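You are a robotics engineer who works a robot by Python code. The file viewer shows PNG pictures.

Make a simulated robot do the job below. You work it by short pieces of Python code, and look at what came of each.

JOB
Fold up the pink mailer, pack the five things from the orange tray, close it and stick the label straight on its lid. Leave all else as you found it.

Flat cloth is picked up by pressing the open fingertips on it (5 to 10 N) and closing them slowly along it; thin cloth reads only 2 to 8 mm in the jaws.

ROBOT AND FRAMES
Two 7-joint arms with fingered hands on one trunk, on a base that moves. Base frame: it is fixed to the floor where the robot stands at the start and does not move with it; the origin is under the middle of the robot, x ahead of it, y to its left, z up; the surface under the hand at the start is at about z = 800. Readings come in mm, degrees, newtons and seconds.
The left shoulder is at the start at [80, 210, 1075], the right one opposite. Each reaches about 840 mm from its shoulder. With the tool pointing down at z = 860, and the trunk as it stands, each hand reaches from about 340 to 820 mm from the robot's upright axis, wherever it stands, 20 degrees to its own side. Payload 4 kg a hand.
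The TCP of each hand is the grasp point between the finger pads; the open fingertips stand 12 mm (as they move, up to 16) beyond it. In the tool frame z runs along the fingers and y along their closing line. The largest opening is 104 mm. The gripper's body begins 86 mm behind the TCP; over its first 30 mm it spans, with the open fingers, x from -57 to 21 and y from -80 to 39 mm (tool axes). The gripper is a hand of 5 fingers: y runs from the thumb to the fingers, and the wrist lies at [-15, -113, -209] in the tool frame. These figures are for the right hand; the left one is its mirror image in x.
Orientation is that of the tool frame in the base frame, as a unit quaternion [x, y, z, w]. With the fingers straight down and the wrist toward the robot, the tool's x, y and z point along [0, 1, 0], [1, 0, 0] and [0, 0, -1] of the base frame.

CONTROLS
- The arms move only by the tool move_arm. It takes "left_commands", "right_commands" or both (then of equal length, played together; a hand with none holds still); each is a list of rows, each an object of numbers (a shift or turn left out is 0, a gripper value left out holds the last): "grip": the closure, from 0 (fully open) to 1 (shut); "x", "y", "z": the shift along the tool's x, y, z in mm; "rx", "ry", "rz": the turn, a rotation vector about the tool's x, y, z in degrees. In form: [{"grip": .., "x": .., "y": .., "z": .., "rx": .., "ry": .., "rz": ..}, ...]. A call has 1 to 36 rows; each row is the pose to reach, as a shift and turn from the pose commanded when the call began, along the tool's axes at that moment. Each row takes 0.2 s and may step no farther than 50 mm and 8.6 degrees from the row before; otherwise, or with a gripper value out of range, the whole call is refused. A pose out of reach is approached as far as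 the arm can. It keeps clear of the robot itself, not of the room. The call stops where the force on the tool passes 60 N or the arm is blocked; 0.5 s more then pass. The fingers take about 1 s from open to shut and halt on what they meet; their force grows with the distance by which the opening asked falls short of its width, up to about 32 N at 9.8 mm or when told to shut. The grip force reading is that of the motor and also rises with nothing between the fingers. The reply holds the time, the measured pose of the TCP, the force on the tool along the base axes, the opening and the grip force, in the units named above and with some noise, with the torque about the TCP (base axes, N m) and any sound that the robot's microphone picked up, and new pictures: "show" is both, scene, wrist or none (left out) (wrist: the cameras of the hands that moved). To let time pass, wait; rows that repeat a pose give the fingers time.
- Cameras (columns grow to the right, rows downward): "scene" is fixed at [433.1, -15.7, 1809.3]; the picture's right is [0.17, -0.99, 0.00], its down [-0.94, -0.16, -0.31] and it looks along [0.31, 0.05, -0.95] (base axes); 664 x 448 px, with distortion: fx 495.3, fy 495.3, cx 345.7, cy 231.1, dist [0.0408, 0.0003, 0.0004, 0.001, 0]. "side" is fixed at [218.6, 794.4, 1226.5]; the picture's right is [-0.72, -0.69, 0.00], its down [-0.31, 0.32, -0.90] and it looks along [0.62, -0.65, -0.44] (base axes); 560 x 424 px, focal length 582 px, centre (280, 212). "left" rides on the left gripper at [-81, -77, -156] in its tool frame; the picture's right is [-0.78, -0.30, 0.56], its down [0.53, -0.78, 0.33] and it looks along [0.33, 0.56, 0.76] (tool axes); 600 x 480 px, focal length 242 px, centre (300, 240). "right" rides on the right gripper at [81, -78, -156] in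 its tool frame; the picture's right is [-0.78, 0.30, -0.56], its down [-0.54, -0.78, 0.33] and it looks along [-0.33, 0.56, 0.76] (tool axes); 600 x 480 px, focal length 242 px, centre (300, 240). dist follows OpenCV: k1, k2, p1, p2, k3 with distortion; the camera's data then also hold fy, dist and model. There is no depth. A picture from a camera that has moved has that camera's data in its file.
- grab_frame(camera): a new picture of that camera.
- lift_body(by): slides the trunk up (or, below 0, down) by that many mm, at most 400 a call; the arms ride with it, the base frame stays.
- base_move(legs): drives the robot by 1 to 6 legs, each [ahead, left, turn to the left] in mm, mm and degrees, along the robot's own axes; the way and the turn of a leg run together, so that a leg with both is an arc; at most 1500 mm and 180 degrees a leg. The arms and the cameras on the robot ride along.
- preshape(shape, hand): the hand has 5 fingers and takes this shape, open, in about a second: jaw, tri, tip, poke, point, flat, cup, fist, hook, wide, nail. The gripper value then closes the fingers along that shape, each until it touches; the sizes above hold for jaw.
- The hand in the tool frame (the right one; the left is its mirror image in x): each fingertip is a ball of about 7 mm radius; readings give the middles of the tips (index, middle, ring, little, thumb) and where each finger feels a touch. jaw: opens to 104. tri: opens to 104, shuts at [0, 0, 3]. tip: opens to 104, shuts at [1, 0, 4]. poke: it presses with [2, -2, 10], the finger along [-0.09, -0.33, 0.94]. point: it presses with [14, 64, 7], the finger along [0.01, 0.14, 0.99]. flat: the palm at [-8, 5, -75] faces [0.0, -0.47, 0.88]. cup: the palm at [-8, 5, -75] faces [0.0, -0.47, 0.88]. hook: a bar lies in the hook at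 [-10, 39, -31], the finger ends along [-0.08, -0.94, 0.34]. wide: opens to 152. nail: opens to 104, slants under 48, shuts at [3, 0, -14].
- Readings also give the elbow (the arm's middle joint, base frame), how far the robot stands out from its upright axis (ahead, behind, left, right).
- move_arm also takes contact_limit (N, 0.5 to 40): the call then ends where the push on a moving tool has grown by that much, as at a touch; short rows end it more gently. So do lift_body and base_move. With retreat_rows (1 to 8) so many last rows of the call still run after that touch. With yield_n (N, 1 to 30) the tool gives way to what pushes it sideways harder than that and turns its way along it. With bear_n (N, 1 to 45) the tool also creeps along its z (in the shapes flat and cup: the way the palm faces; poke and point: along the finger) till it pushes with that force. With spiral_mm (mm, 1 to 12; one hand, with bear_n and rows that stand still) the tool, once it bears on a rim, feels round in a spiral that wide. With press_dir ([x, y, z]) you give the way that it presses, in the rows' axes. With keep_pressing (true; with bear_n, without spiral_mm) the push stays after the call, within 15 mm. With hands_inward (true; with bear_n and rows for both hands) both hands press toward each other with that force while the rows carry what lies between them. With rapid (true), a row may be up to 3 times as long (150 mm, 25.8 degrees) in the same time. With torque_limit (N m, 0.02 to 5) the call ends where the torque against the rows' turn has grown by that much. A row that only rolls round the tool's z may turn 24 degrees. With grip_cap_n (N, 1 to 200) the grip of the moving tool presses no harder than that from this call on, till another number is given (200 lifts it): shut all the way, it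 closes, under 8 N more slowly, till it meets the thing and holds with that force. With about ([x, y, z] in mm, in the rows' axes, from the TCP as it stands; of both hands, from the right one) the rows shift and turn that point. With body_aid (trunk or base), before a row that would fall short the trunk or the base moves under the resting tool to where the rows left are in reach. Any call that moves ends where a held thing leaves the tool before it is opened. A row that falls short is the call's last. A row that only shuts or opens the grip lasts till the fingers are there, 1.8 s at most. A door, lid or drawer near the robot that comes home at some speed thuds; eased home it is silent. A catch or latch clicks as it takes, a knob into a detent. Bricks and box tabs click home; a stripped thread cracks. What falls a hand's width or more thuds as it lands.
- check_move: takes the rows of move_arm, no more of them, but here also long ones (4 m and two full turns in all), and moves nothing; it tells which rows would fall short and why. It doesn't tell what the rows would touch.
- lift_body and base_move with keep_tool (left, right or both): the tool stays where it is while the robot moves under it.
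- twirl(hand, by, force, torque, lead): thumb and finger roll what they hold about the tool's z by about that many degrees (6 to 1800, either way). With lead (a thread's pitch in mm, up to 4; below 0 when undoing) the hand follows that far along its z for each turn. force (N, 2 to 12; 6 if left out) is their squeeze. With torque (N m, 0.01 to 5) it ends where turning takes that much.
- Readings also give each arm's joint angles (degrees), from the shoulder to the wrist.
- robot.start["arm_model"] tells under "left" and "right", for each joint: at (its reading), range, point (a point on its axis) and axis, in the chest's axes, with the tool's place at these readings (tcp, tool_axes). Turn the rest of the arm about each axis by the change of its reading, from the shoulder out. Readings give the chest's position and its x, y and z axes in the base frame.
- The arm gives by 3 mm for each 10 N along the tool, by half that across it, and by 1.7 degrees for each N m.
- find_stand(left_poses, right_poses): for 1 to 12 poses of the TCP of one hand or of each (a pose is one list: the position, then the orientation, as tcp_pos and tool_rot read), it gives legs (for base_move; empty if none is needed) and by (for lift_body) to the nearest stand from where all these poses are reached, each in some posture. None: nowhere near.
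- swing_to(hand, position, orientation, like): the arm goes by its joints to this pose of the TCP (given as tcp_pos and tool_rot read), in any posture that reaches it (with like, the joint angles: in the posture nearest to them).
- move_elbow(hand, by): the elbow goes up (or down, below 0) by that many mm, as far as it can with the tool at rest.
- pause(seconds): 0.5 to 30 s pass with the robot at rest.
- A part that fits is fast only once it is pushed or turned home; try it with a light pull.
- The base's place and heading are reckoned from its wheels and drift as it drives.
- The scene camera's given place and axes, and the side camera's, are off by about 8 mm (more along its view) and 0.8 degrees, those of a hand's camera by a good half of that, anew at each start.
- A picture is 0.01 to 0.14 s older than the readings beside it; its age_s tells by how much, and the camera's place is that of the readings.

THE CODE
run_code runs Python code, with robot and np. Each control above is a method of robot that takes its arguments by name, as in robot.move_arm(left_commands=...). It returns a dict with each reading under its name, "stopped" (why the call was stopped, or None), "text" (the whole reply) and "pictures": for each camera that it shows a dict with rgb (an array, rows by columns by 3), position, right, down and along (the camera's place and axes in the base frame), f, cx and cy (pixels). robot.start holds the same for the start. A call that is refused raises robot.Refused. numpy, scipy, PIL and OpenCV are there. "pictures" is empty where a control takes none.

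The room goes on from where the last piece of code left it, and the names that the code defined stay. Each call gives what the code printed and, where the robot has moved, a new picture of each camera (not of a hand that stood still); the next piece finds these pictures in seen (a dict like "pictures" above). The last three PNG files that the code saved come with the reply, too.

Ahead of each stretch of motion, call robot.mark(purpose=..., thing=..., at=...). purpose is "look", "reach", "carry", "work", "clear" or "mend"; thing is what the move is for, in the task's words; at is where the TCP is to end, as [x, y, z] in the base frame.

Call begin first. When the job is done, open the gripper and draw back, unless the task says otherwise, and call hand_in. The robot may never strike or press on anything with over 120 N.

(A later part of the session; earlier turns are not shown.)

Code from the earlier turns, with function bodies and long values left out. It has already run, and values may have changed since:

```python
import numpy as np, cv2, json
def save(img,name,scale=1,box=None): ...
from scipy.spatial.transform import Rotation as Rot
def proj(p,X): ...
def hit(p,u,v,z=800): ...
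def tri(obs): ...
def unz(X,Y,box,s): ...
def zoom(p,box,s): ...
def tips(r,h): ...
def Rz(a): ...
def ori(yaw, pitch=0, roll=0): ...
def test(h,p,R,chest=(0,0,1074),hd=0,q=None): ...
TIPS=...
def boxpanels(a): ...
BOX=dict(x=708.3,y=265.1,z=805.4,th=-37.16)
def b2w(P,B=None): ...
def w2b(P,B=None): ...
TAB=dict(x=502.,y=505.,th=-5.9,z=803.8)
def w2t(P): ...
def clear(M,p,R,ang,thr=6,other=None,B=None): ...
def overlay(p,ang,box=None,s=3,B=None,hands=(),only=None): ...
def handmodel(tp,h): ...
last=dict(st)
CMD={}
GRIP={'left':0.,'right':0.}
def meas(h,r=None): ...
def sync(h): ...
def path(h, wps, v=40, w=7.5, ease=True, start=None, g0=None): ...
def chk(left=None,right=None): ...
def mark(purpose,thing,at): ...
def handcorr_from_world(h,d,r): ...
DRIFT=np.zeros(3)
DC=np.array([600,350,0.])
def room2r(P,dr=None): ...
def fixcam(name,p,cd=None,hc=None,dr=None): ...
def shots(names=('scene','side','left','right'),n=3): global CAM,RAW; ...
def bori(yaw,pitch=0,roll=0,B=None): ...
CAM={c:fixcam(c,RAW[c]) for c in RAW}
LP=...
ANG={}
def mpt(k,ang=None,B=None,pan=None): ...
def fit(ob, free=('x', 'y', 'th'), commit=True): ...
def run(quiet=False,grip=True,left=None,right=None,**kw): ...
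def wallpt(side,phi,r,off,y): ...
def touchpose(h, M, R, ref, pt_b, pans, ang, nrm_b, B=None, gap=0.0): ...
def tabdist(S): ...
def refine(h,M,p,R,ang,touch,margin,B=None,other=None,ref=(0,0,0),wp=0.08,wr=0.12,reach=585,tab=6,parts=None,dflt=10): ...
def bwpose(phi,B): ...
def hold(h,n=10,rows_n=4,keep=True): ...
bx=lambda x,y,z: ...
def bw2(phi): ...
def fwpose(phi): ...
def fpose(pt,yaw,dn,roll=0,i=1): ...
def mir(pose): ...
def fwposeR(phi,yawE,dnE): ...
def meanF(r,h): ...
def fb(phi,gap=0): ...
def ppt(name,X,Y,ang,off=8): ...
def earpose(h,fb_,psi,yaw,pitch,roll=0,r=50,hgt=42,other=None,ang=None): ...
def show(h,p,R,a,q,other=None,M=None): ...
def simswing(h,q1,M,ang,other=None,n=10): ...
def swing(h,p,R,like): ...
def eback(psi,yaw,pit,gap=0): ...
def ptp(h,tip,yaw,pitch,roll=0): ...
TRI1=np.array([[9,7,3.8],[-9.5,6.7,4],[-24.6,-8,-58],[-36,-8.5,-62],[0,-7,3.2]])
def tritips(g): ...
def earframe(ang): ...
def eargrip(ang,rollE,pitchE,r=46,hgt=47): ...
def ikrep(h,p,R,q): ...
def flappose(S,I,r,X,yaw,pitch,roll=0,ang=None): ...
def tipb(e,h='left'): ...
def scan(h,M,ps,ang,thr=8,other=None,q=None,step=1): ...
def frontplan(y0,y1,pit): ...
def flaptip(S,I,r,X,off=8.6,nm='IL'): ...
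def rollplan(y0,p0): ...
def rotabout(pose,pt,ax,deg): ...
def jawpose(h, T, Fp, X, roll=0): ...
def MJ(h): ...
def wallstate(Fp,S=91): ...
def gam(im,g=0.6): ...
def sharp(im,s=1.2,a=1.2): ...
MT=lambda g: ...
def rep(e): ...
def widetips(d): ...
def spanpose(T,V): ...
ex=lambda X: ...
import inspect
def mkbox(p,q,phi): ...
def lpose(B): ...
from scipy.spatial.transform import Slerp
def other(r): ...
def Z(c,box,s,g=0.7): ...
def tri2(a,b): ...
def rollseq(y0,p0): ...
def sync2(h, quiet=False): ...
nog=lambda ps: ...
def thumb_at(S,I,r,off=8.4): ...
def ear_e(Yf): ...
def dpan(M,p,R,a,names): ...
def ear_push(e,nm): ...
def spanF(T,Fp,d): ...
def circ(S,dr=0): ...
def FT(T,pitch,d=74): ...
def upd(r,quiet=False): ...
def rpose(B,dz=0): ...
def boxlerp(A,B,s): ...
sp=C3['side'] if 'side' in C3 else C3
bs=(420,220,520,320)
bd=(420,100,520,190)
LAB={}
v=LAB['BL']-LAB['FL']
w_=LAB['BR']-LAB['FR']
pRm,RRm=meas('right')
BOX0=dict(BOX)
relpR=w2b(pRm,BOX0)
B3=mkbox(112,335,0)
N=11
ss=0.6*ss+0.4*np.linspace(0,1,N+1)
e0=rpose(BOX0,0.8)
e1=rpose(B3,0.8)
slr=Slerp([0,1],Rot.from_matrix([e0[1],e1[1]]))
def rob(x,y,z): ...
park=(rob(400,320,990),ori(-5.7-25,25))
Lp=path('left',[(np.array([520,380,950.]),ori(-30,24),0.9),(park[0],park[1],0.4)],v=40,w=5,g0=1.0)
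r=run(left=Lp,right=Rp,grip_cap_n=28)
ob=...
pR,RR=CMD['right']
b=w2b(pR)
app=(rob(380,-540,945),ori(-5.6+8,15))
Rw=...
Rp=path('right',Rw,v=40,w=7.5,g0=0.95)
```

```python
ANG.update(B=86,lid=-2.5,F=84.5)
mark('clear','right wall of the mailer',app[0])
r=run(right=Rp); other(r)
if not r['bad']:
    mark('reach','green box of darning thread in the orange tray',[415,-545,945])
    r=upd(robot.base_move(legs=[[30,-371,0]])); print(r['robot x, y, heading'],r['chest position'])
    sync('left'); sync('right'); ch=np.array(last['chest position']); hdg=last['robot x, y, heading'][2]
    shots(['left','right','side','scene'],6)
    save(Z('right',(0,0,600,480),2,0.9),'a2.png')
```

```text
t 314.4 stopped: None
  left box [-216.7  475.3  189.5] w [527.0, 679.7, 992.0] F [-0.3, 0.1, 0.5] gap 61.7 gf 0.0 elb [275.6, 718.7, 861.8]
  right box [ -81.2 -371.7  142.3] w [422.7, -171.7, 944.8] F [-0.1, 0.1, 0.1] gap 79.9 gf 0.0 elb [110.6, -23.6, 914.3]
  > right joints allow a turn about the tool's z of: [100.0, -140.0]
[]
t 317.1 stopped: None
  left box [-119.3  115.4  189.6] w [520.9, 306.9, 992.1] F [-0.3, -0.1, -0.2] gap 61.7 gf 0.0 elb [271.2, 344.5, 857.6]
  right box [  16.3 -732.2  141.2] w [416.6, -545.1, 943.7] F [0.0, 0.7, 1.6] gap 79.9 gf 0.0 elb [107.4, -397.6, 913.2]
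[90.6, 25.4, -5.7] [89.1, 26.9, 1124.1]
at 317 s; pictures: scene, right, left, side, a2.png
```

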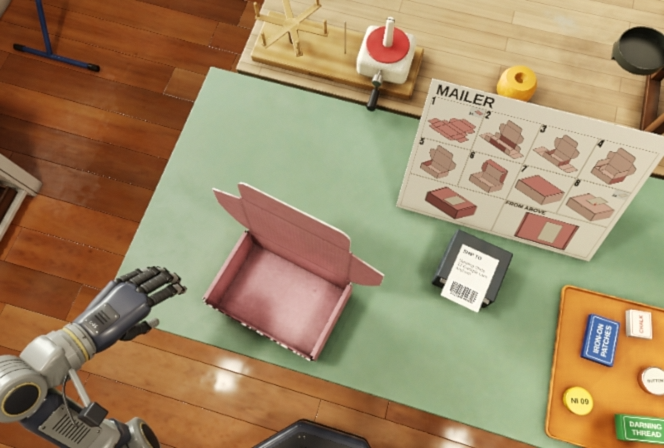

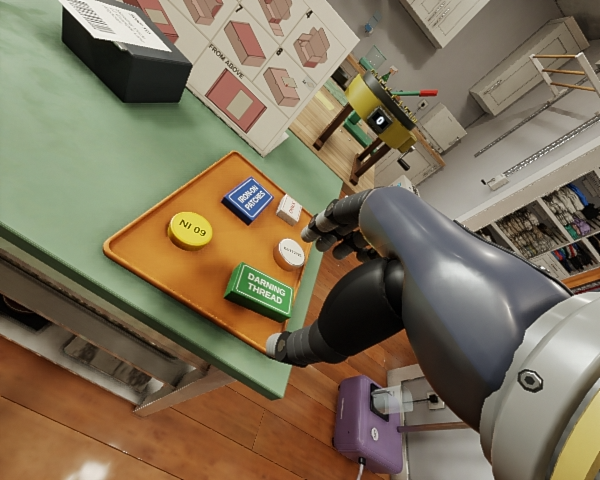

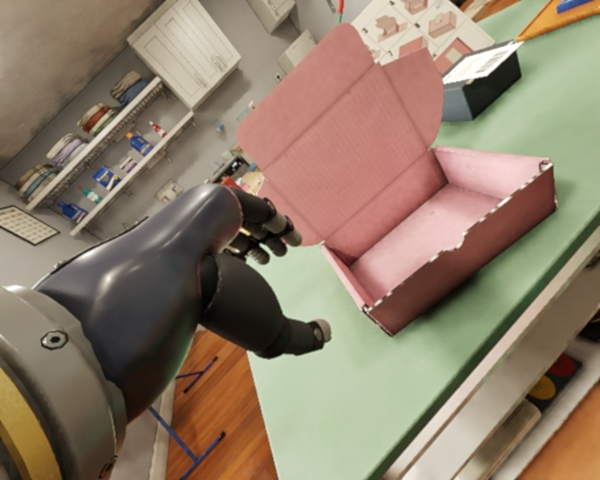

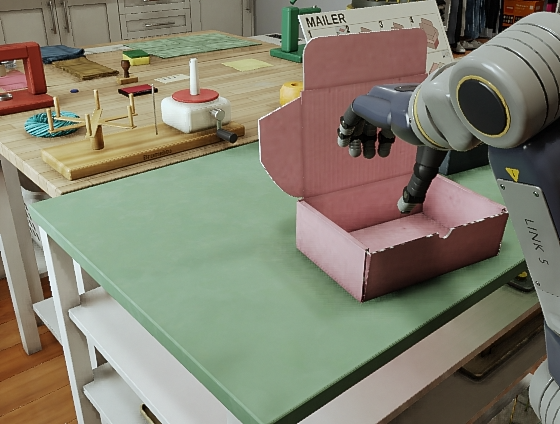

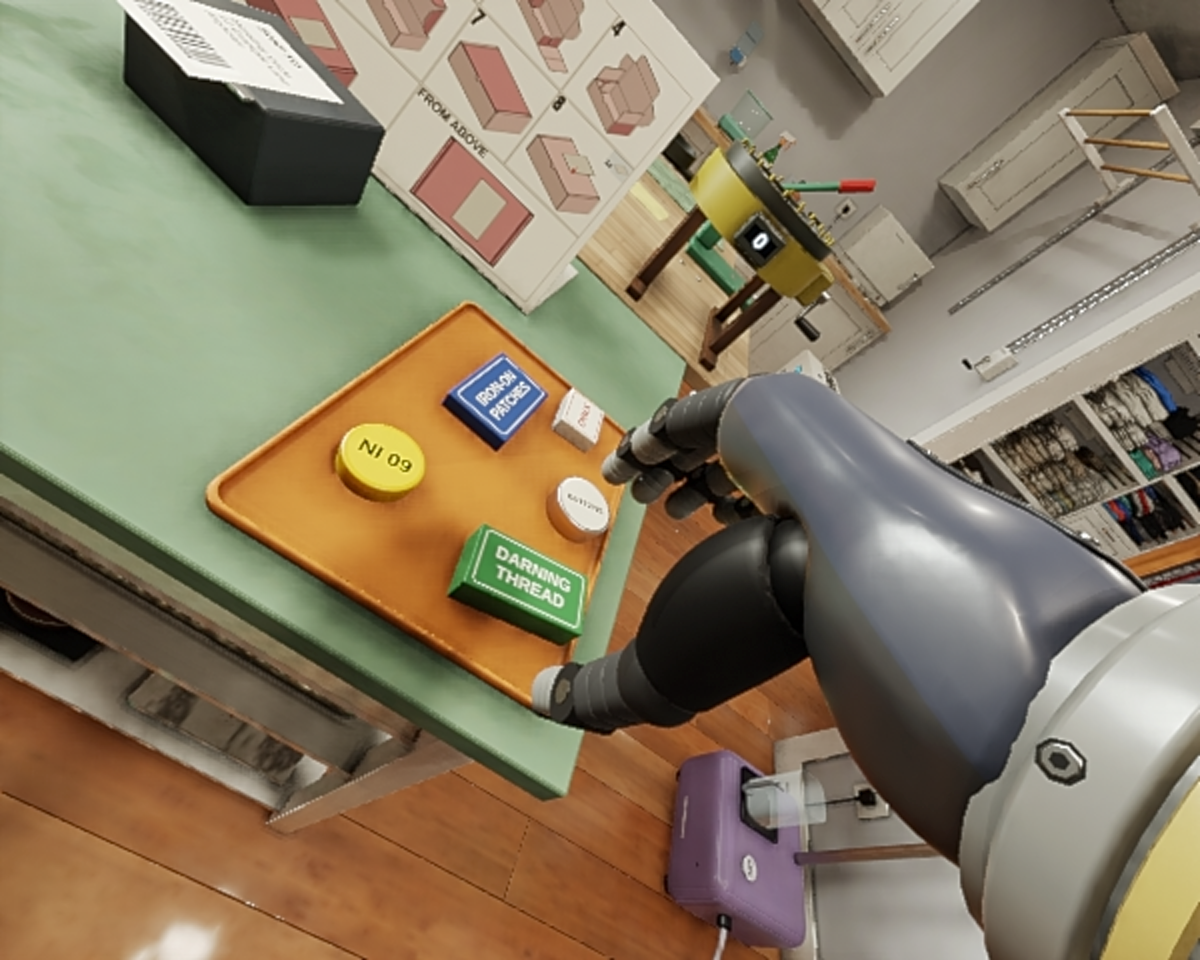

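```python
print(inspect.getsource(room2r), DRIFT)
save(Z('right',(155,165,325,335),7,0.9),'a2.png')
save(Z('right',(50,0,200,110),7,0.9),'a1.png')
save(Z('left',(300,130,570,350),4,0.9),'a3.png')
```

```text
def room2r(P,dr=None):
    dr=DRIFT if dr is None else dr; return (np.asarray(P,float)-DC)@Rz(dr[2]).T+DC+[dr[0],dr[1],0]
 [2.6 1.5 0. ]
at 317 s; pictures: a2.png, a1.png, a3.png
```

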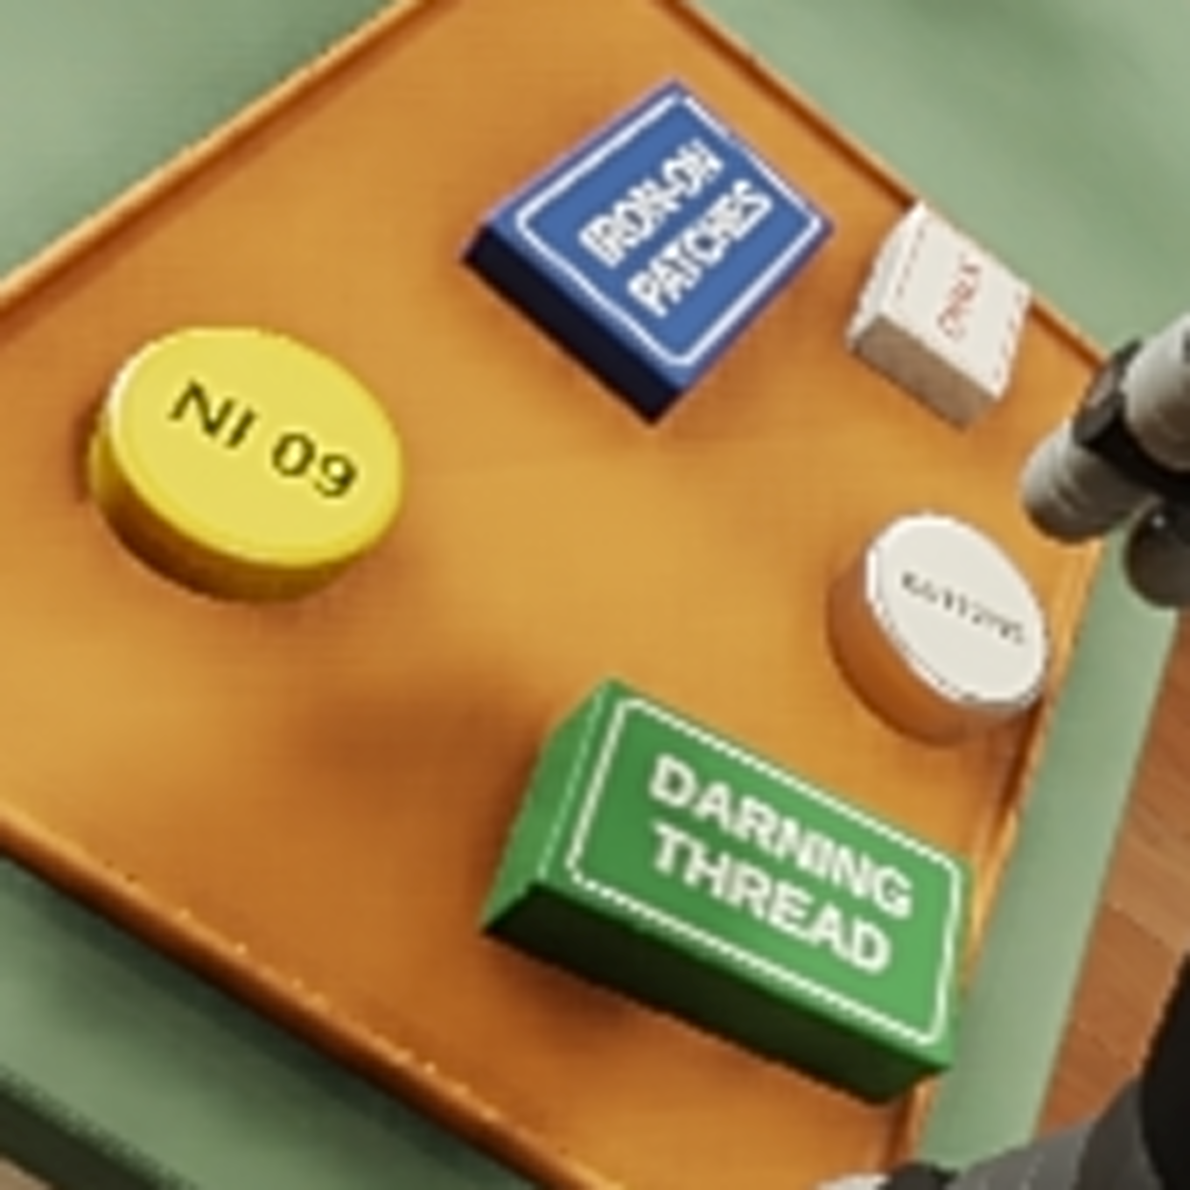

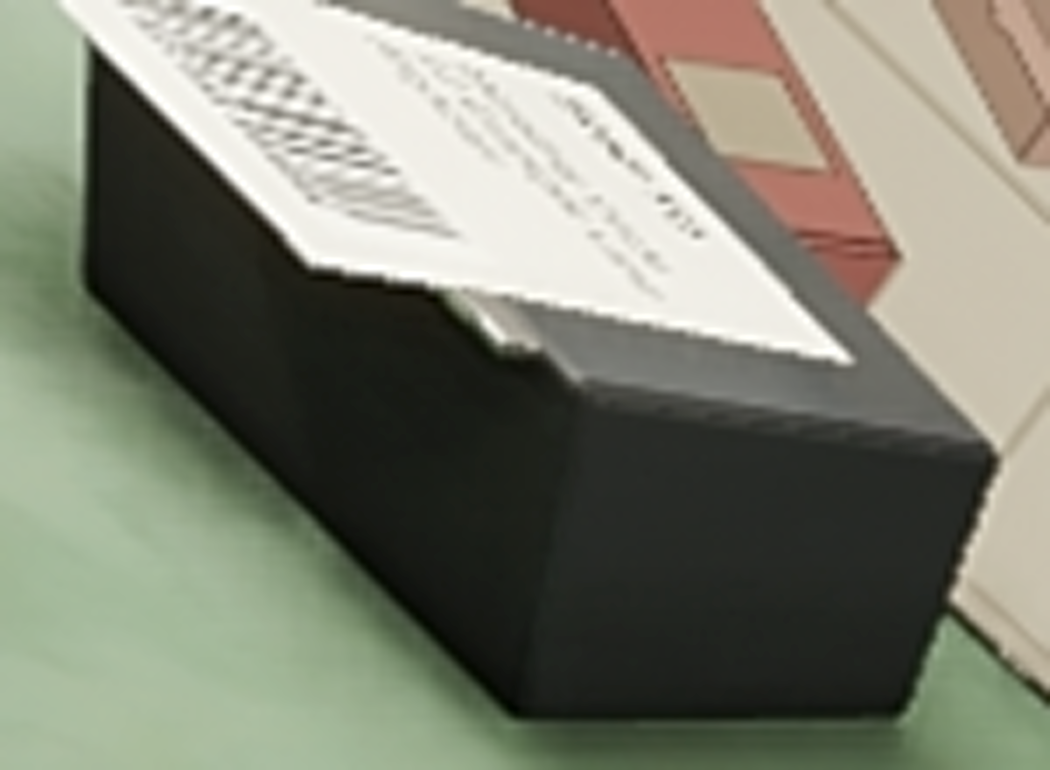

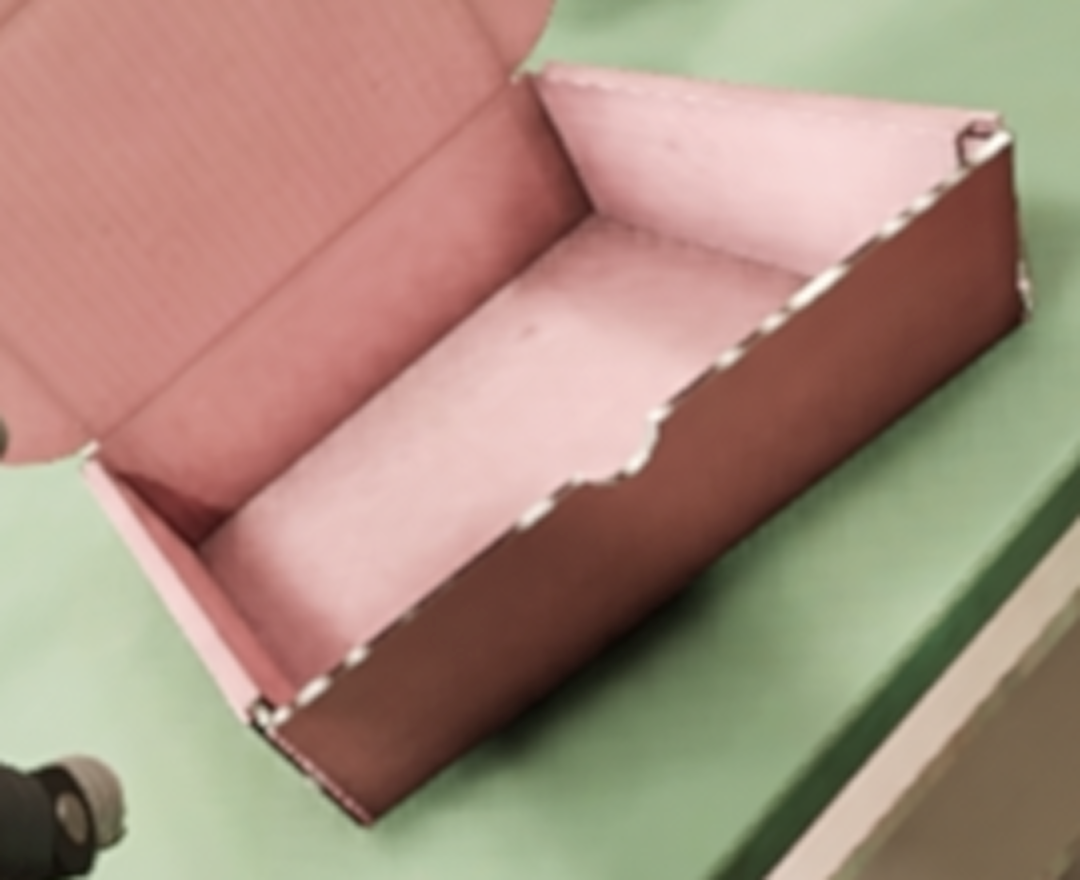

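```python
save(Z('scene',(555,295,664,448),7,1.0),'a1.png')
save(Z('scene',(190,170,400,375),5,0.9),'a2.png')
save(Z('side',(250,20,520,310),4,0.9),'a3.png')
```

```text
at 317 s; pictures: a1.png, a2.png, a3.png
```

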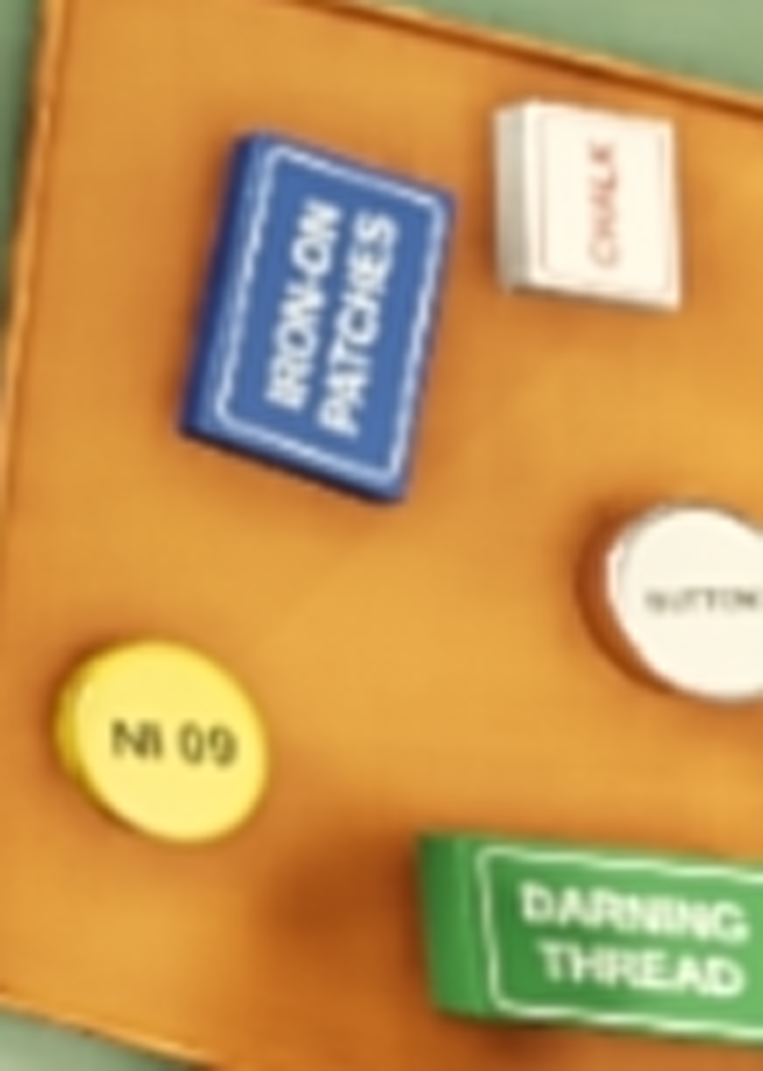

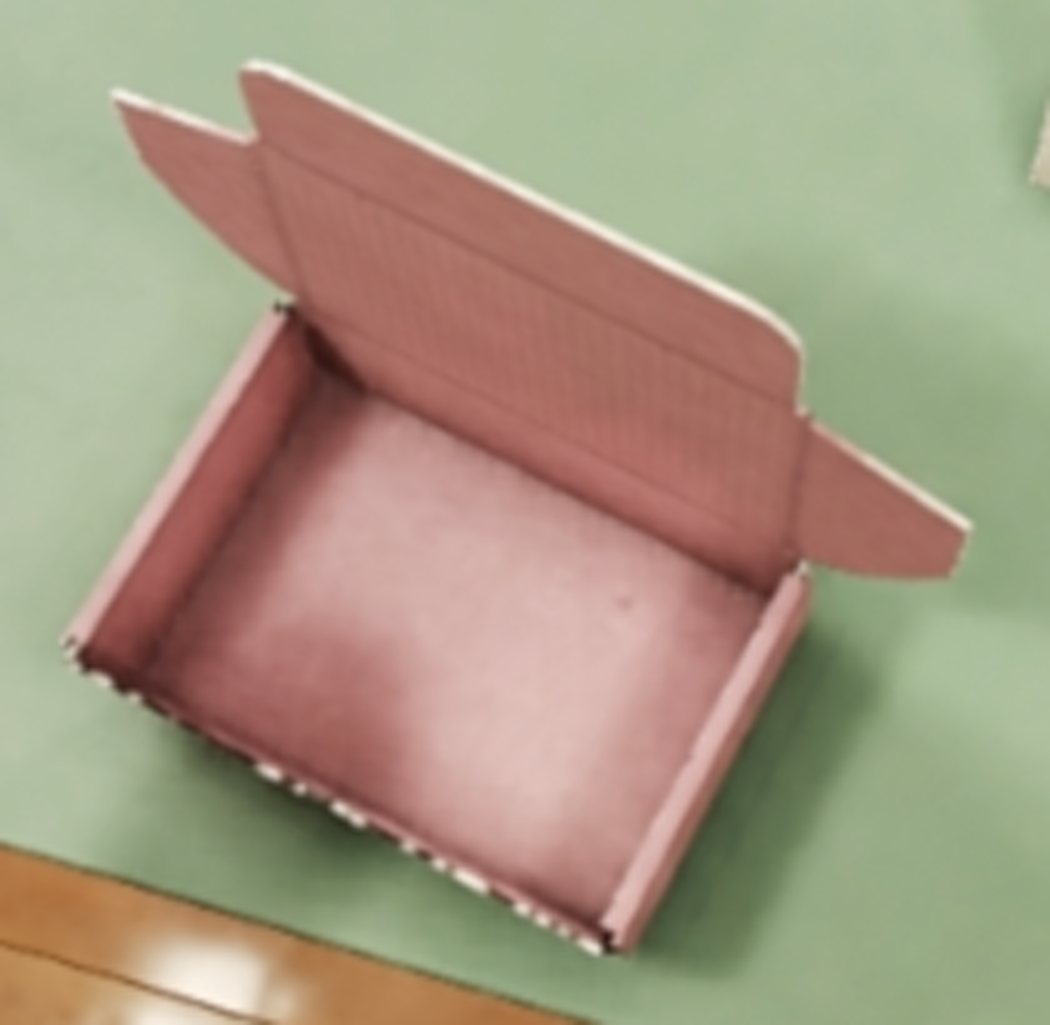

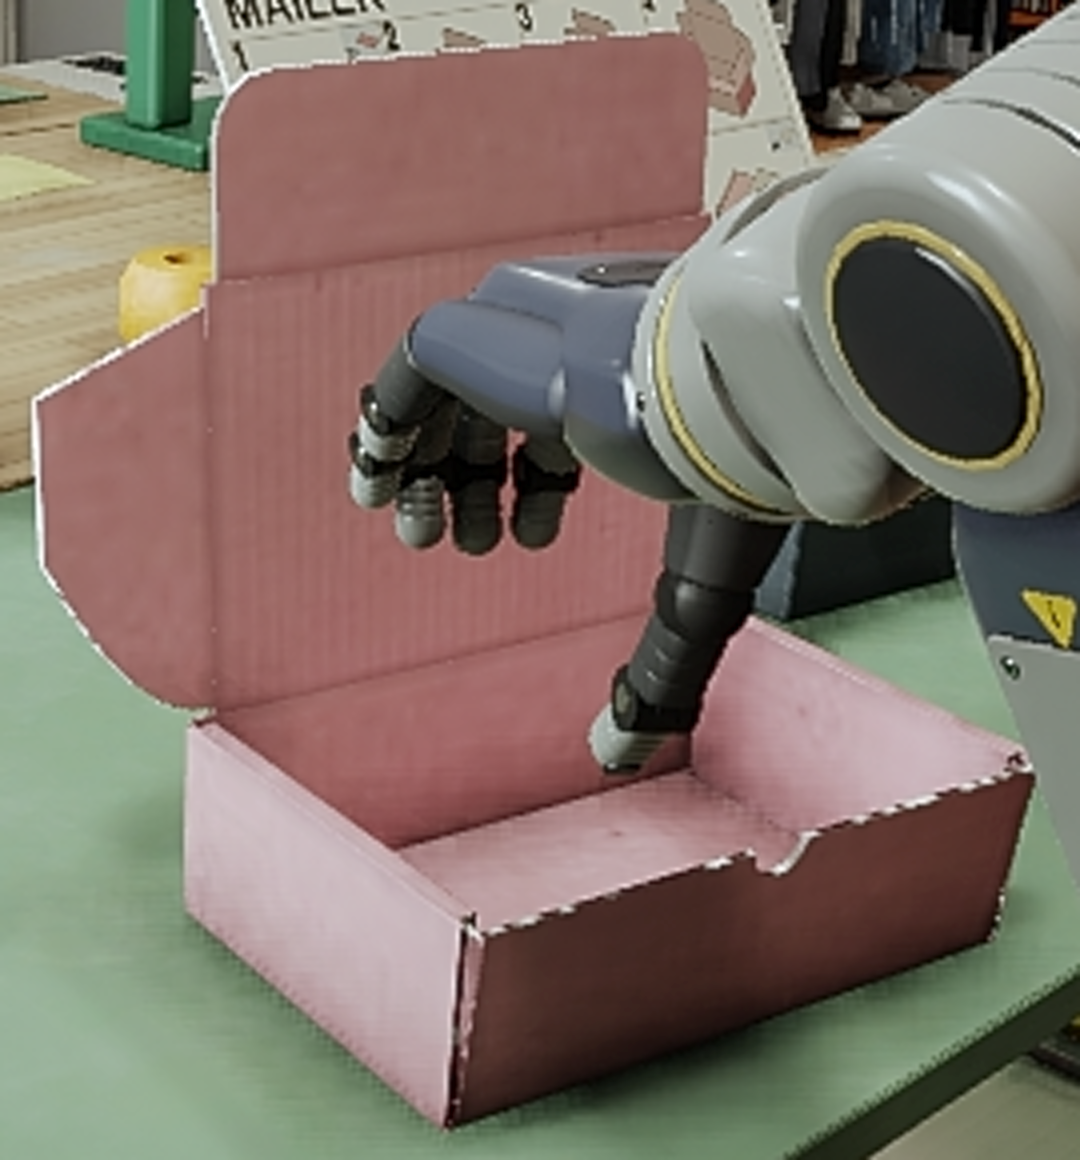

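```python
from scipy.optimize import least_squares
D0=np.array(DRIFT,float)
def old2room(P): return (np.asarray(P,float)-[D0[0],D0[1],0]-DC)@Rz(D0[2])+DC
LABr={k:old2room(v) for k,v in LAB.items()}
bR=(155,165,325,335); bS=(555,295,664,448)
cub={'blue':dict(right={'tFL':(672,80),'tFR':(833,229),'tNR':(683,390),'tNL':(484,217),'bNL':(462,260),'bNR':(653,425)},scene={'tFL':(258,132),'tFR':(457,193),'tNR':(402,498),'tNL':(200,432),'bFL':(233,141),'bNL':(177,430)},x0=[625,-480,-5,85,58,18]),
     'chalk':dict(right={'tFL':(920,202),'tFR':(1033,290),'tNR':(995,396),'tNL':(876,312),'bNL':(846,345),'bNR':(960,428)},scene={'tFL':(525,97),'tFR':(675,120),'tNR':(682,308),'tNL':(528,288),'bFL':(494,110),'bNL':(500,290)},x0=[670,-555,8,52,42,20]),
     'green':dict(right={'tFL':(612,678),'tFR':(972,865),'tNR':(948,1068),'tNL':(540,882),'bNL':(482,928),'bNR':(880,1103)},scene={'tFL':(462,835),'tNL':(478,1018),'bFL':(417,833),'bNL':(433,1012)},x0=[475,-560,8,46,90,28])}
def cubpt(k,v,zf):
    return np.array([v[0],v[1],zf+(v[5] if k[0]=='t' else 0)])+Rz(v[2])@np.array([v[3]/2*(1 if k[1]=='F' else -1),v[4]/2*(1 if k[2]=='L' else -1),0])
LP.setdefault('aRF',('SR',-77.5,-119.5))
obB=[('side',(250,20,520,310),4,dict(fL=(478,934),fR=(1030,768),aLF=(450,1128),aRF=(995,940),oLB=(192,727),aLB=(186,912),wL=(36,403),oLF=(462,920))),
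     ('scene',(190,170,400,375),5,dict(wL=(114,95),wR=(969,527),fL=(72,657),fR=(610,955),bR=(803,567),bL=(292,306))),
     ('left',(300,130,570,350),4,dict(fL=(272,722),fR=(1010,138),aLF=(367,825),aRF=(1030,313),bL=(92,448),bR=(522,72)))]
Lt=tips(last,'left'); Ltpx=[(538,522),(476,528),(419,522),(372,482),(617,745)]
def resid(x,ret=False):
    dr=x[:3]; C={c:fixcam(c,RAW[c],dr=dr) for c in RAW}; zf=x[3]; out=[]; nm=[]
    B=dict(x=x[4],y=x[5],z=BOX['z'],th=x[6]); a=dict(ANG,F=x[7],B=x[8],lid=x[9]); pan=boxpanels(a)
    for c,bx,s,d in obB:
        for k,uv in d.items(): out.append(proj(C[c],mpt(k,a,B,pan))-unz(*uv,bx,s)); nm.append(c+k)
    for P,uv in zip(Lt,Ltpx): out.append(0.5*(proj(C['side'],P)-unz(*uv,(250,20,520,310),4))); nm.append('tip')
    for k,uv in dict(FR=(308,265),BR=(855,363),BL=(597,85),dFLbot=(88,290)).items(): out.append(0.7*(proj(C['right'],room2r(LABr[k],dr))-unz(*uv,(50,0,200,110),7))); nm.append('lab'+k)
    for i,(n,d) in enumerate(cub.items()):
        v=x[10+6*i:16+6*i]
        for c,bx in (('right',bR),('scene',bS)):
            for k,uv in d[c].items(): out.append(proj(C[c],cubpt(k,v,zf))-unz(*uv,bx,7)); nm.append(n+c+k)
    out.append(np.array([(zf-803.5)*1.0,0])); nm.append('zf')
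    return (out,nm) if ret else np.concatenate(out)
x0=np.r_[D0,803.5,600,145,-17,84.5,86,-2.5,np.concatenate([d['x0'] for d in cub.values()])]
s_=least_squares(resid,x0,loss='soft_l1'); x=s_.x
print('drift',np.round(x[:3],2),'zf',round(x[3],1),'box',np.round(x[4:10],1))
for i,n in enumerate(cub): print(n,np.round(x[10+6*i:16+6*i],1))
o,nm=resid(x,True); print({n:np.round(e,1).tolist() for n,e in zip(nm,o) if np.abs(e).max()>1.3})
```

```text
drift [ 1.7 -0.1  0.4] zf 803.7 box [597.6 146.2 -17.1  84.8  87.2  -3.5]
blue [ 635.  -494.7   -8.9   87.9   54.9   13.9]
chalk [ 680.1 -567.1    1.2   52.9   39.8   16.2]
green [ 484.5 -570.5    6.1   43.9   83.5   21.7]
{'sidefL': [1.5, -0.4], 'sidefR': [2.9, -0.7], 'sideaLB': [0.3, -2.2], 'sideoLF': [0.3, 1.4], 'scenewL': [-1.9, -0.3], 'scenefL': [-2.5, 0.5], 'scenefR': [-3.0, -0.3], 'scenebL': [-1.0, -1.7], 'leftfR': [-0.5, -2.1], 'leftbL': [-1.7, 2.1], 'leftbR': [2.3, -1.2], 'labBR': [0.3, -1.3]}
at 317 s; pictures: none, as the robot has not moved
```

```python
Dn=x[:3].copy()
# move what is known into the new frame
def reframe(Dold,Dnew):
    f=lambda P: room2r((np.asarray(P,float)-[Dold[0],Dold[1],0]-DC)@Rz(Dold[2])+DC,Dnew)
    t=f([TAB['x'],TAB['y'],0]); TAB.update(x=t[0],y=t[1],th=TAB['th']+Dnew[2]-Dold[2]); return f
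f_=reframe(D0,Dn); LAB={k:f_(v) for k,v in LAB.items()}; DRIFT=Dn
CAM={c:fixcam(c,RAW[c]) for c in RAW}
BOX.update(x=x[4],y=x[5],th=x[6]); ANG.update(F=x[7],B=x[8],lid=x[9]); ZF=x[3]
IT={n:dict(c=x[10+6*i:12+6*i].copy(),yaw=x[12+6*i],dx=x[13+6*i],dy=x[14+6*i],h=x[15+6*i]) for i,n in enumerate(cub)}
rd={'tape':dict(top=[('right',[(105,410),(215,327),(402,455),(290,567),(340,365),(160,525)]),('scene',[(72,725),(160,640),(268,755),(188,843)])],bot=[('right',[(88,465),(250,603),(150,565)]),('scene',[(55,720)])],x0=[510,-455,25,15]),
    'jar':dict(top=[('right',[(865,575),(925,511),(1048,650),(990,705),(1005,555)]),('scene',[(607,590),(695,505),(730,698),(645,670)])],bot=[('right',[(827,620),(935,745),(865,700)]),('scene',[(578,590)])],x0=[570,-590,25,20])}
for n,d in rd.items():
    def f(v):
        o=[]
        for key,z in (('top',ZF+v[3]),('bot',ZF)):
            for c,pts in d[key]:
                for uv in pts: P=hit(CAM[c],*unz(*uv,bR if c=='right' else bS,7),z); o.append(np.linalg.norm(P[:2]-v[:2])-v[2])
        return o
    s2=least_squares(f,d['x0']); print(n,np.round(s2.x,1),np.round(s2.fun,1)); IT[n]=dict(c=s2.x[:2],yaw=0,dx=2*s2.x[2],dy=2*s2.x[2],h=s2.x[3],round=True)
def outline(it,z0=None):
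    z0=ZF if z0 is None else z0
    if it.get('round'): t=np.linspace(0,2*np.pi,25); ring=np.c_[np.cos(t),np.sin(t),0*t]*it['dx']/2
    else: ring=np.array([[1,1,0],[1,-1,0],[-1,-1,0],[-1,1,0],[1,1,0]])*[it['dx']/2,it['dy']/2,0]
    ring=ring@Rz(it['yaw']).T+[*it['c'],z0]; return [ring,ring+[0,0,it['h']]]
def drawit(c,bx,s,items,z0=None):
    im=Z(c,bx,s,0.9).copy()
    for it in items:
        for ring in outline(it,z0):
            u=np.array([(proj(CAM[c],P)+0.5-bx[:2])*s for P in ring]); cv2.polylines(im,[u.round().astype(np.int32)],False,(255,0,255),1)
    return im
save(drawit('right',bR,6,IT.values()),'a2.png'); save(drawit('scene',bS,6,IT.values()),'a1.png')
print(TAB)
```

```text
tape [ 511.8 -455.4   25.5   12.7] [ 0.5  0.2 -0.6 -0.5  0.4  1.  -0.1  0.1  0.5  0.6 -0.3 -0.5 -0.5 -0.7]
jar [ 576.4 -592.9   25.6   17.7] [ 0.6  0.6  0.2 -0.8  0.5  0.6 -0.9 -0.4  1.8 -0.9  0.6 -0.7 -1.4]
{'x': np.float64(504.85815415500014), 'y': np.float64(505.5388532164194), 'th': np.float64(-5.508372463332198), 'z': 800.8}
at 317 s; pictures: a2.png, a1.png
```

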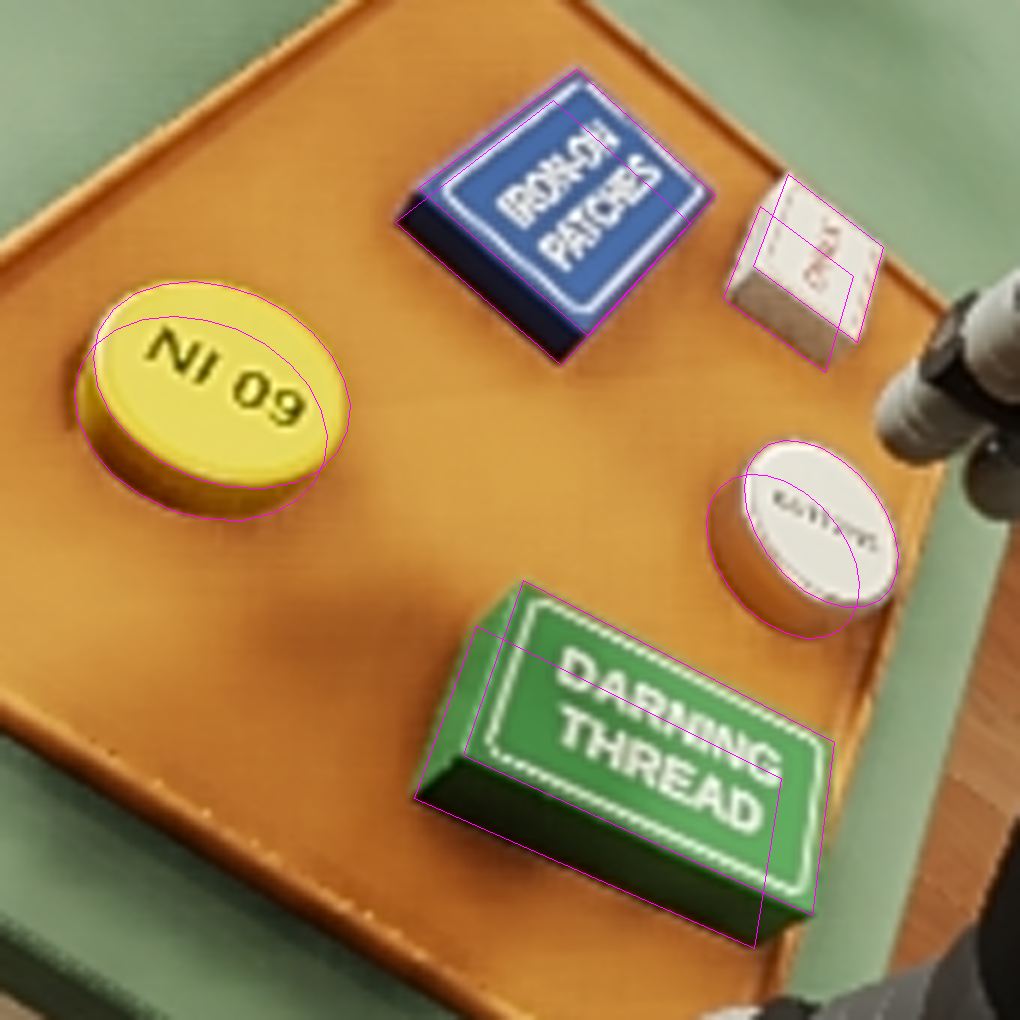

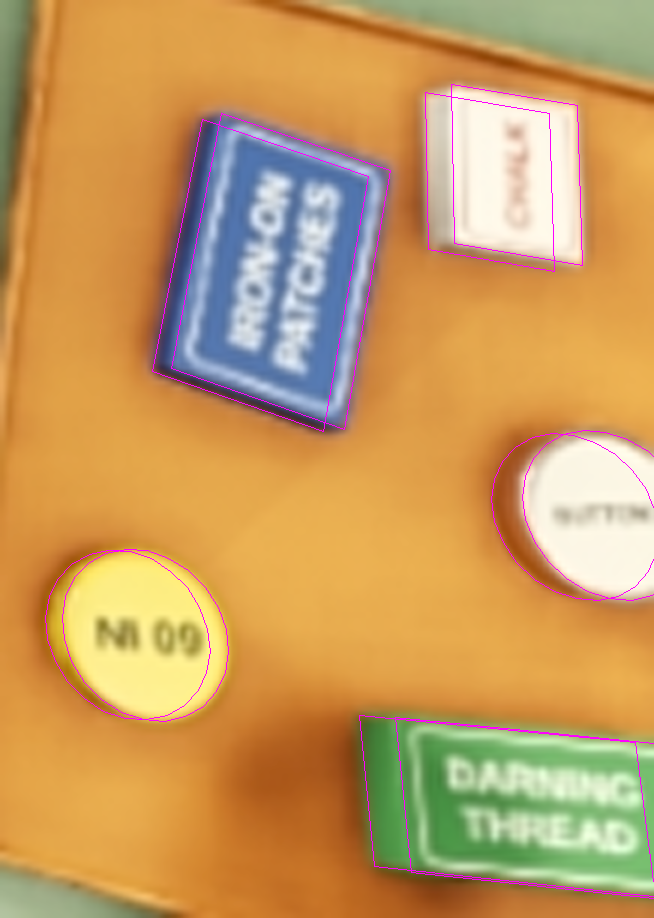

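```python
print(np.round(TIPS['tri0'],1))
# rim top from the scene camera, at several assumed heights, against the right camera
for nm,(sc,rt) in dict(far=([(330,0),(560,50),(763,97)],[(690,0),(800,95),(915,195),(1090,345)]),).items():
    for z in (808,811,814):
        A=np.array([hit(CAM['scene'],*unz(*u,bS,7),z) for u in sc]); Bq=np.array([hit(CAM['right'],*unz(*u,bR,7),z) for u in rt])
        print(z,np.round(A[:,:2]).tolist(),np.round(Bq[:,:2]).tolist())
for z in (811,):
    print('right rim',[np.round(hit(CAM['right'],*unz(*u,bR,7),z)[:2]).tolist() for u in [(1100,560),(1040,730),(985,900),(925,1130)]])
    print('near rim',[np.round(hit(CAM['right'],*unz(*u,bR,7),z)[:2]).tolist() for u in [(0,815),(240,945),(430,1065)]])
    print('left rim',[np.round(hit(CAM['right'],*unz(*u,bR,7),z)[:2]).tolist() for u in [(0,290),(200,150),(400,0)]])
```

```text
[[  8.5  59.2   2.4]
 [ -9.5  59.4   4.7]
 [-24.7  -7.  -53.9]
 [-36.6  -8.3 -56.4]
 [  7.  -54.3   4.2]]
808 [[728.0, -498.0], [725.0, -562.0], [723.0, -618.0]] [[735.0, -466.0], [732.0, -505.0], [728.0, -548.0], [722.0, -617.0]]
811 [[727.0, -497.0], [725.0, -561.0], [722.0, -616.0]] [[730.0, -466.0], [727.0, -505.0], [723.0, -547.0], [717.0, -615.0]]
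814 [[726.0, -495.0], [724.0, -559.0], [721.0, -615.0]] [[725.0, -466.0], [722.0, -504.0], [718.0, -546.0], [713.0, -613.0]]
right rim [[636.0, -634.0], [569.0, -627.0], [517.0, -623.0], [463.0, -621.0]]
near rim [[432.0, -459.0], [432.0, -498.0], [429.0, -532.0]]
left rim [[514.0, -406.0], [570.0, -411.0], [649.0, -416.0]]
at 317 s; pictures: none, as the robot has not moved
```

```python
MTr=lambda g:handmodel(tritips(g),'right')
def gtri(w,c):
    sp0=tritips(0)[0,1]-tritips(0)[4,1]; sp1=tritips(1)[0,1]-tritips(1)[4,1]
    return float(np.clip((sp0-(w+14.5+2*c))/(sp0-sp1),0,1))
print(TRI1,[round(gtri(w,7),2) for w in (44,88,53,51)])
# name: pick yaw, width, TCP height over its foot, TCP offset toward the index side, place (X,Y,z of foot), box-relative yaw
PK={'green':dict(yaw=6.1,w=44,z=14.5,off=14,pl=(30,52,0),py=90),
    'blue':dict(yaw=-8.9,w=88,z=13,off=6,pl=(24,-34,0),py=90),
    'chalk':dict(yaw=1.2,w=53,z=15,off=0,pl=(20,-34,14),py=90),
    'tape':dict(yaw=-12,w=51,z=12.5,off=0,pl=(-41,42,0),py=84),
    'jar':dict(yaw=-15,w=51,z=14,off=0,pl=(-37,-38,0),py=84)}
def pickpose(n):
    k=PK[n]; R=ori(k['yaw'],0); return np.r_[IT[n]['c'],ZF+k['z']]+R@np.array([k['off'],-1.5,0]),R
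def placepose(n):
    k=PK[n]; R=bori(k['py'],0); return b2w([k['pl'][0],k['pl'][1],k['pl'][2]+k['z']+0.5])+R@np.array([k['off'],-1.5,0]),R
q=np.array(last['right_joint angles'])
for n in PK:
    e=pickpose(n); qq,er,ea,P=test('right',*e,ch,hdg,q); f=placepose(n); q2,er2,ea2,P2=test('right',*f,ch,hdg,qq)
    print(n,np.round(e[0]),np.round(qq).astype(int),er,'|',np.round(w2b(f[0])),np.round(q2).astype(int),er2,clear(MTr(gtri(PK[n]['w'],6)),*f,ANG,9))
```

```text
[[  9.    7.    3.8]
 [ -9.5   6.7   4. ]
 [-24.6  -8.  -58. ]
 [-36.   -8.5 -62. ]
 [  0.   -7.    3.2]] [0.41, 0.0, 0.32, 0.34]
green [ 482. -557.  818.] [ 77  48 -40  72  57 -84 -45] 0.0 | [16. 50. 15.] [-18  66 -54  43  66 -61 -31] 0.0 base-mf3:4 lid-palm:8 eBL-mf1:9 IL-mf1:4 TABLE-mf3:5
blue [ 634. -489.  817.] [ 56  54 -47  64  44 -68 -10] 0.0 | [ 18. -35.  14.] [  0  60 -61  64  67 -66 -28] 0.0 base-mf3:2 lid-palm:6 TABLE-mf3:4
chalk [ 679. -567.  819.] [ 44  73 -39  20  62 -60 -45] 0.0 | [ 20. -35.  30.] [ -1  61 -59  64  66 -68 -27] 0.0 lid-palm:5
tape [ 510. -455.  816.] [ 72  33 -44  96  34 -83 -12] 0.0 | [-41.  41.  13.] [-14  59 -59  62  54 -63  -9] 0.0 base-mf3:2 TABLE-mf3:3
jar [ 575. -592.  818.] [ 64  56 -41  57  47 -68 -21] 0.0 | [-37. -39.  14.] [  2  54 -64  79  55 -68 -10] 0.0 base-mf3:3 TABLE-mf3:5
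at 317 s; pictures: none, as the robot has not moved
```

```python
for n,rl in dict(green=-8,blue=-8,chalk=-8,tape=-5,jar=-5).items(): PK[n]['roll']=rl
PK['green']['pl']=(30,49,0)
def pickpose(n):
    k=PK[n]; R=ori(k['yaw'],0,k['roll']); return np.r_[IT[n]['c'],ZF+k['z']]+Rz(k['yaw'])@np.array([-YO,k['off'],0]),R
def placepose(n):
    k=PK[n]; R=bori(k['py'],0,k['roll']); return b2w([k['pl'][0],k['pl'][1],k['pl'][2]+k['z']+0.5])+Rz(BOX['th']+k['py'])@np.array([-YO,k['off'],0]),R
YO=0.
for n in PK: f=placepose(n); print(n,clear(MTr(gtri(PK[n]['w'],6)),*f,ANG,12))
mark('reach','green box of darning thread',pickpose('green')[0])
r=upd(robot.preshape(shape='tri',hand='right')); GRIP['right']=0.
upd(robot.pause(seconds=0.5),True) if False else None
print(last['right_fingertips'],last['right_finger_gap'])
```

```text
green base-th3:3 eBL-mf1:10 IL-mf1:5 TABLE-th3:5
blue base-th3:1 TABLE-th3:3
chalk 
tape base-th3:1 F-th1:11 IL-mf1:12 TABLE-th3:3
jar base-th3:3 TABLE-th3:5
t 318.1 stopped: None
  left box [-120.1  131.2  189.8] w [521.2, 306.9, 992.3] F [-0.1, 0.3, 0.7] gap 61.7 gf 0.2 elb [271.2, 344.5, 857.6]
  right box [  30.  -713.9  142.9] w [416.8, -545.1, 945.4] F [-0.5, 0.1, 0.9] gap 96.7 gf 0.1 elb [107.4, -397.6, 913.2]
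[[8.1, 57.5, 2.7], [-8.9, 58.0, 4.0], [-24.6, -7.2, -51.0], [-36.3, -10.0, -56.4], [0.2, -58.7, 1.6]] 96.7
at 318 s; pictures: scene, right, side
```

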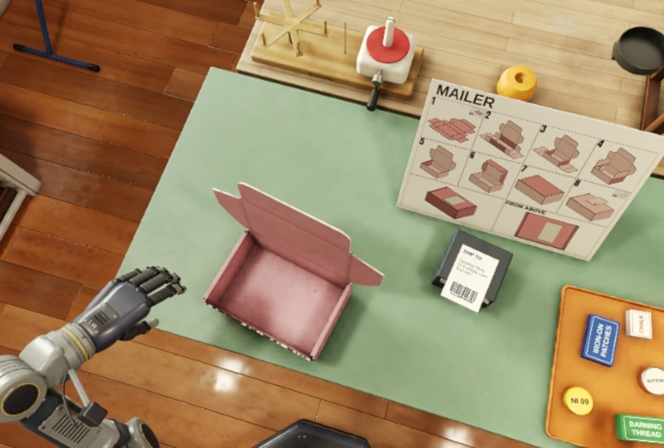

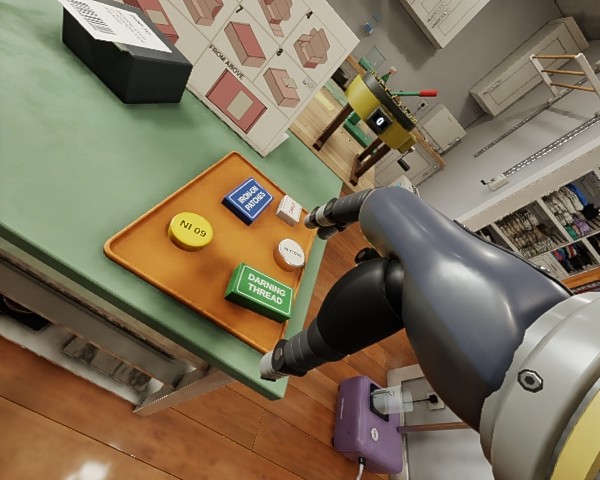

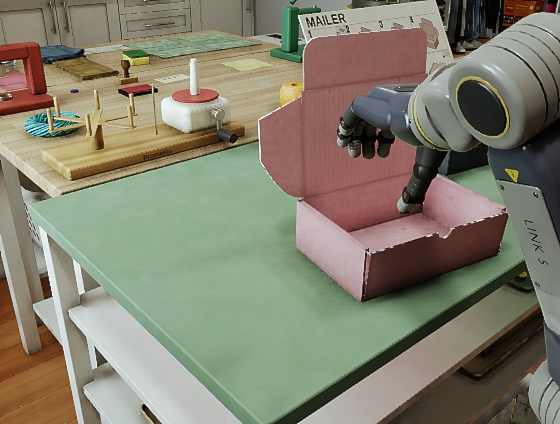

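```python
def tritips(g): return np.array([[8.3,59,2.6],[-9.2,59.2,4.3],[-24.7,-7,-53],[-36.6,-9,-56.4],[0.2,-60,2.]])*(1-g)+TRI1*g
def gopen(w,c): return float(np.clip(1-(w+2*c)/104,0,1))
UP=np.array([0,0,1.])
def grasp(n,pre=(),c=8,v=42):
    p,R=pickpose(n); g=gopen(PK[n]['w'],c)
    W=list(pre)+[(p+UP*48,R,g),(p+UP*14,R,g,24),(p,R,g,12)]
    ps=path('right',W,v=v,w=7.5)
    return ps
def close(cap=10):
    p,R=CMD['right']; r=run(right=[(p,R,1.0)],grip_cap_n=cap); GRIP['right']=1.0; return r
ps=grasp('green'); print(len(ps)); chk(right=ps)
r=run(right=ps); other(r)
if not r['bad']:
    print('tips z',[round(t[2],1) for t in tips(last,'right')])
    r=close(); other(r)
    print('tips',np.round(tips(last,'right'),1),last['right_fingertips'])
```

```text
7
check: every row is in reach
right fingertips at the last pose, as now bent (base frame): [[541.0, -544.0, 816.0], [543.0, -561.0, 817.0], [478.0, -575.0, 879.0], [478.0, -586.0, 886.0], [424.0, -564.0, 818.0]]
t 322.0 stopped: None
  left box [-120.1  131.2  189.7] w [521.2, 306.9, 992.2] F [0.2, -0.9, 0.9] gap 61.7 gf 0.0 elb [271.7, 343.5, 859.0]
  right box [  98.4 -705.7   16.8] w [484.6, -557.3, 819.3] F [-0.3, 0.0, 0.3] gap 59.8 gf 0.1 elb [138.8, -396.7, 906.7]
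  > right joints allow a turn about the tool's z of: [220.0, -120.0]
[]
tips z [np.float64(814.7), np.float64(816.4), np.float64(877.6), np.float64(884.3), np.float64(815.6)]
t 323.3 stopped: None
  left box [-120.1  131.1  189.8] w [521.2, 306.8, 992.3] F [-0.3, 0.4, 0.1] gap 61.7 gf 0.0 elb [271.7, 343.5, 859.0]
  right box [  98.1 -706.    16.8] w [484.2, -557.5, 819.3] F [-0.4, 0.2, 0.9] gap 40.7 gf 10.3 elb [138.8, -396.7, 906.7]
  > left_mean force: [-0.16, -0.12, -0.21]
  > right_mean force: [0.19, 0.02, 0.14]
  > right_touch: [[10.0, 21.2, 3.9], [-9.2, 21.2, 3.9], -, -, [0.2, -22.8, 2.2]]
  > right joints allow a turn about the tool's z of: [220.0, -120.0]
[]
tips [[ 508.9 -546.5  814. ]
 [ 511.8 -564.5  816.8]
 [ 479.2 -574.8  878.9]
 [ 479.3 -586.3  887.1]
 [ 455.3 -560.5  817.3]] [[9.0, 25.7, 4.1], [-9.4, 26.7, 3.9], [-24.9, -6.6, -56.7], [-37.4, -7.7, -63.2], [0.3, -29.1, 1.9]]
at 323 s; pictures: scene, right, side
```

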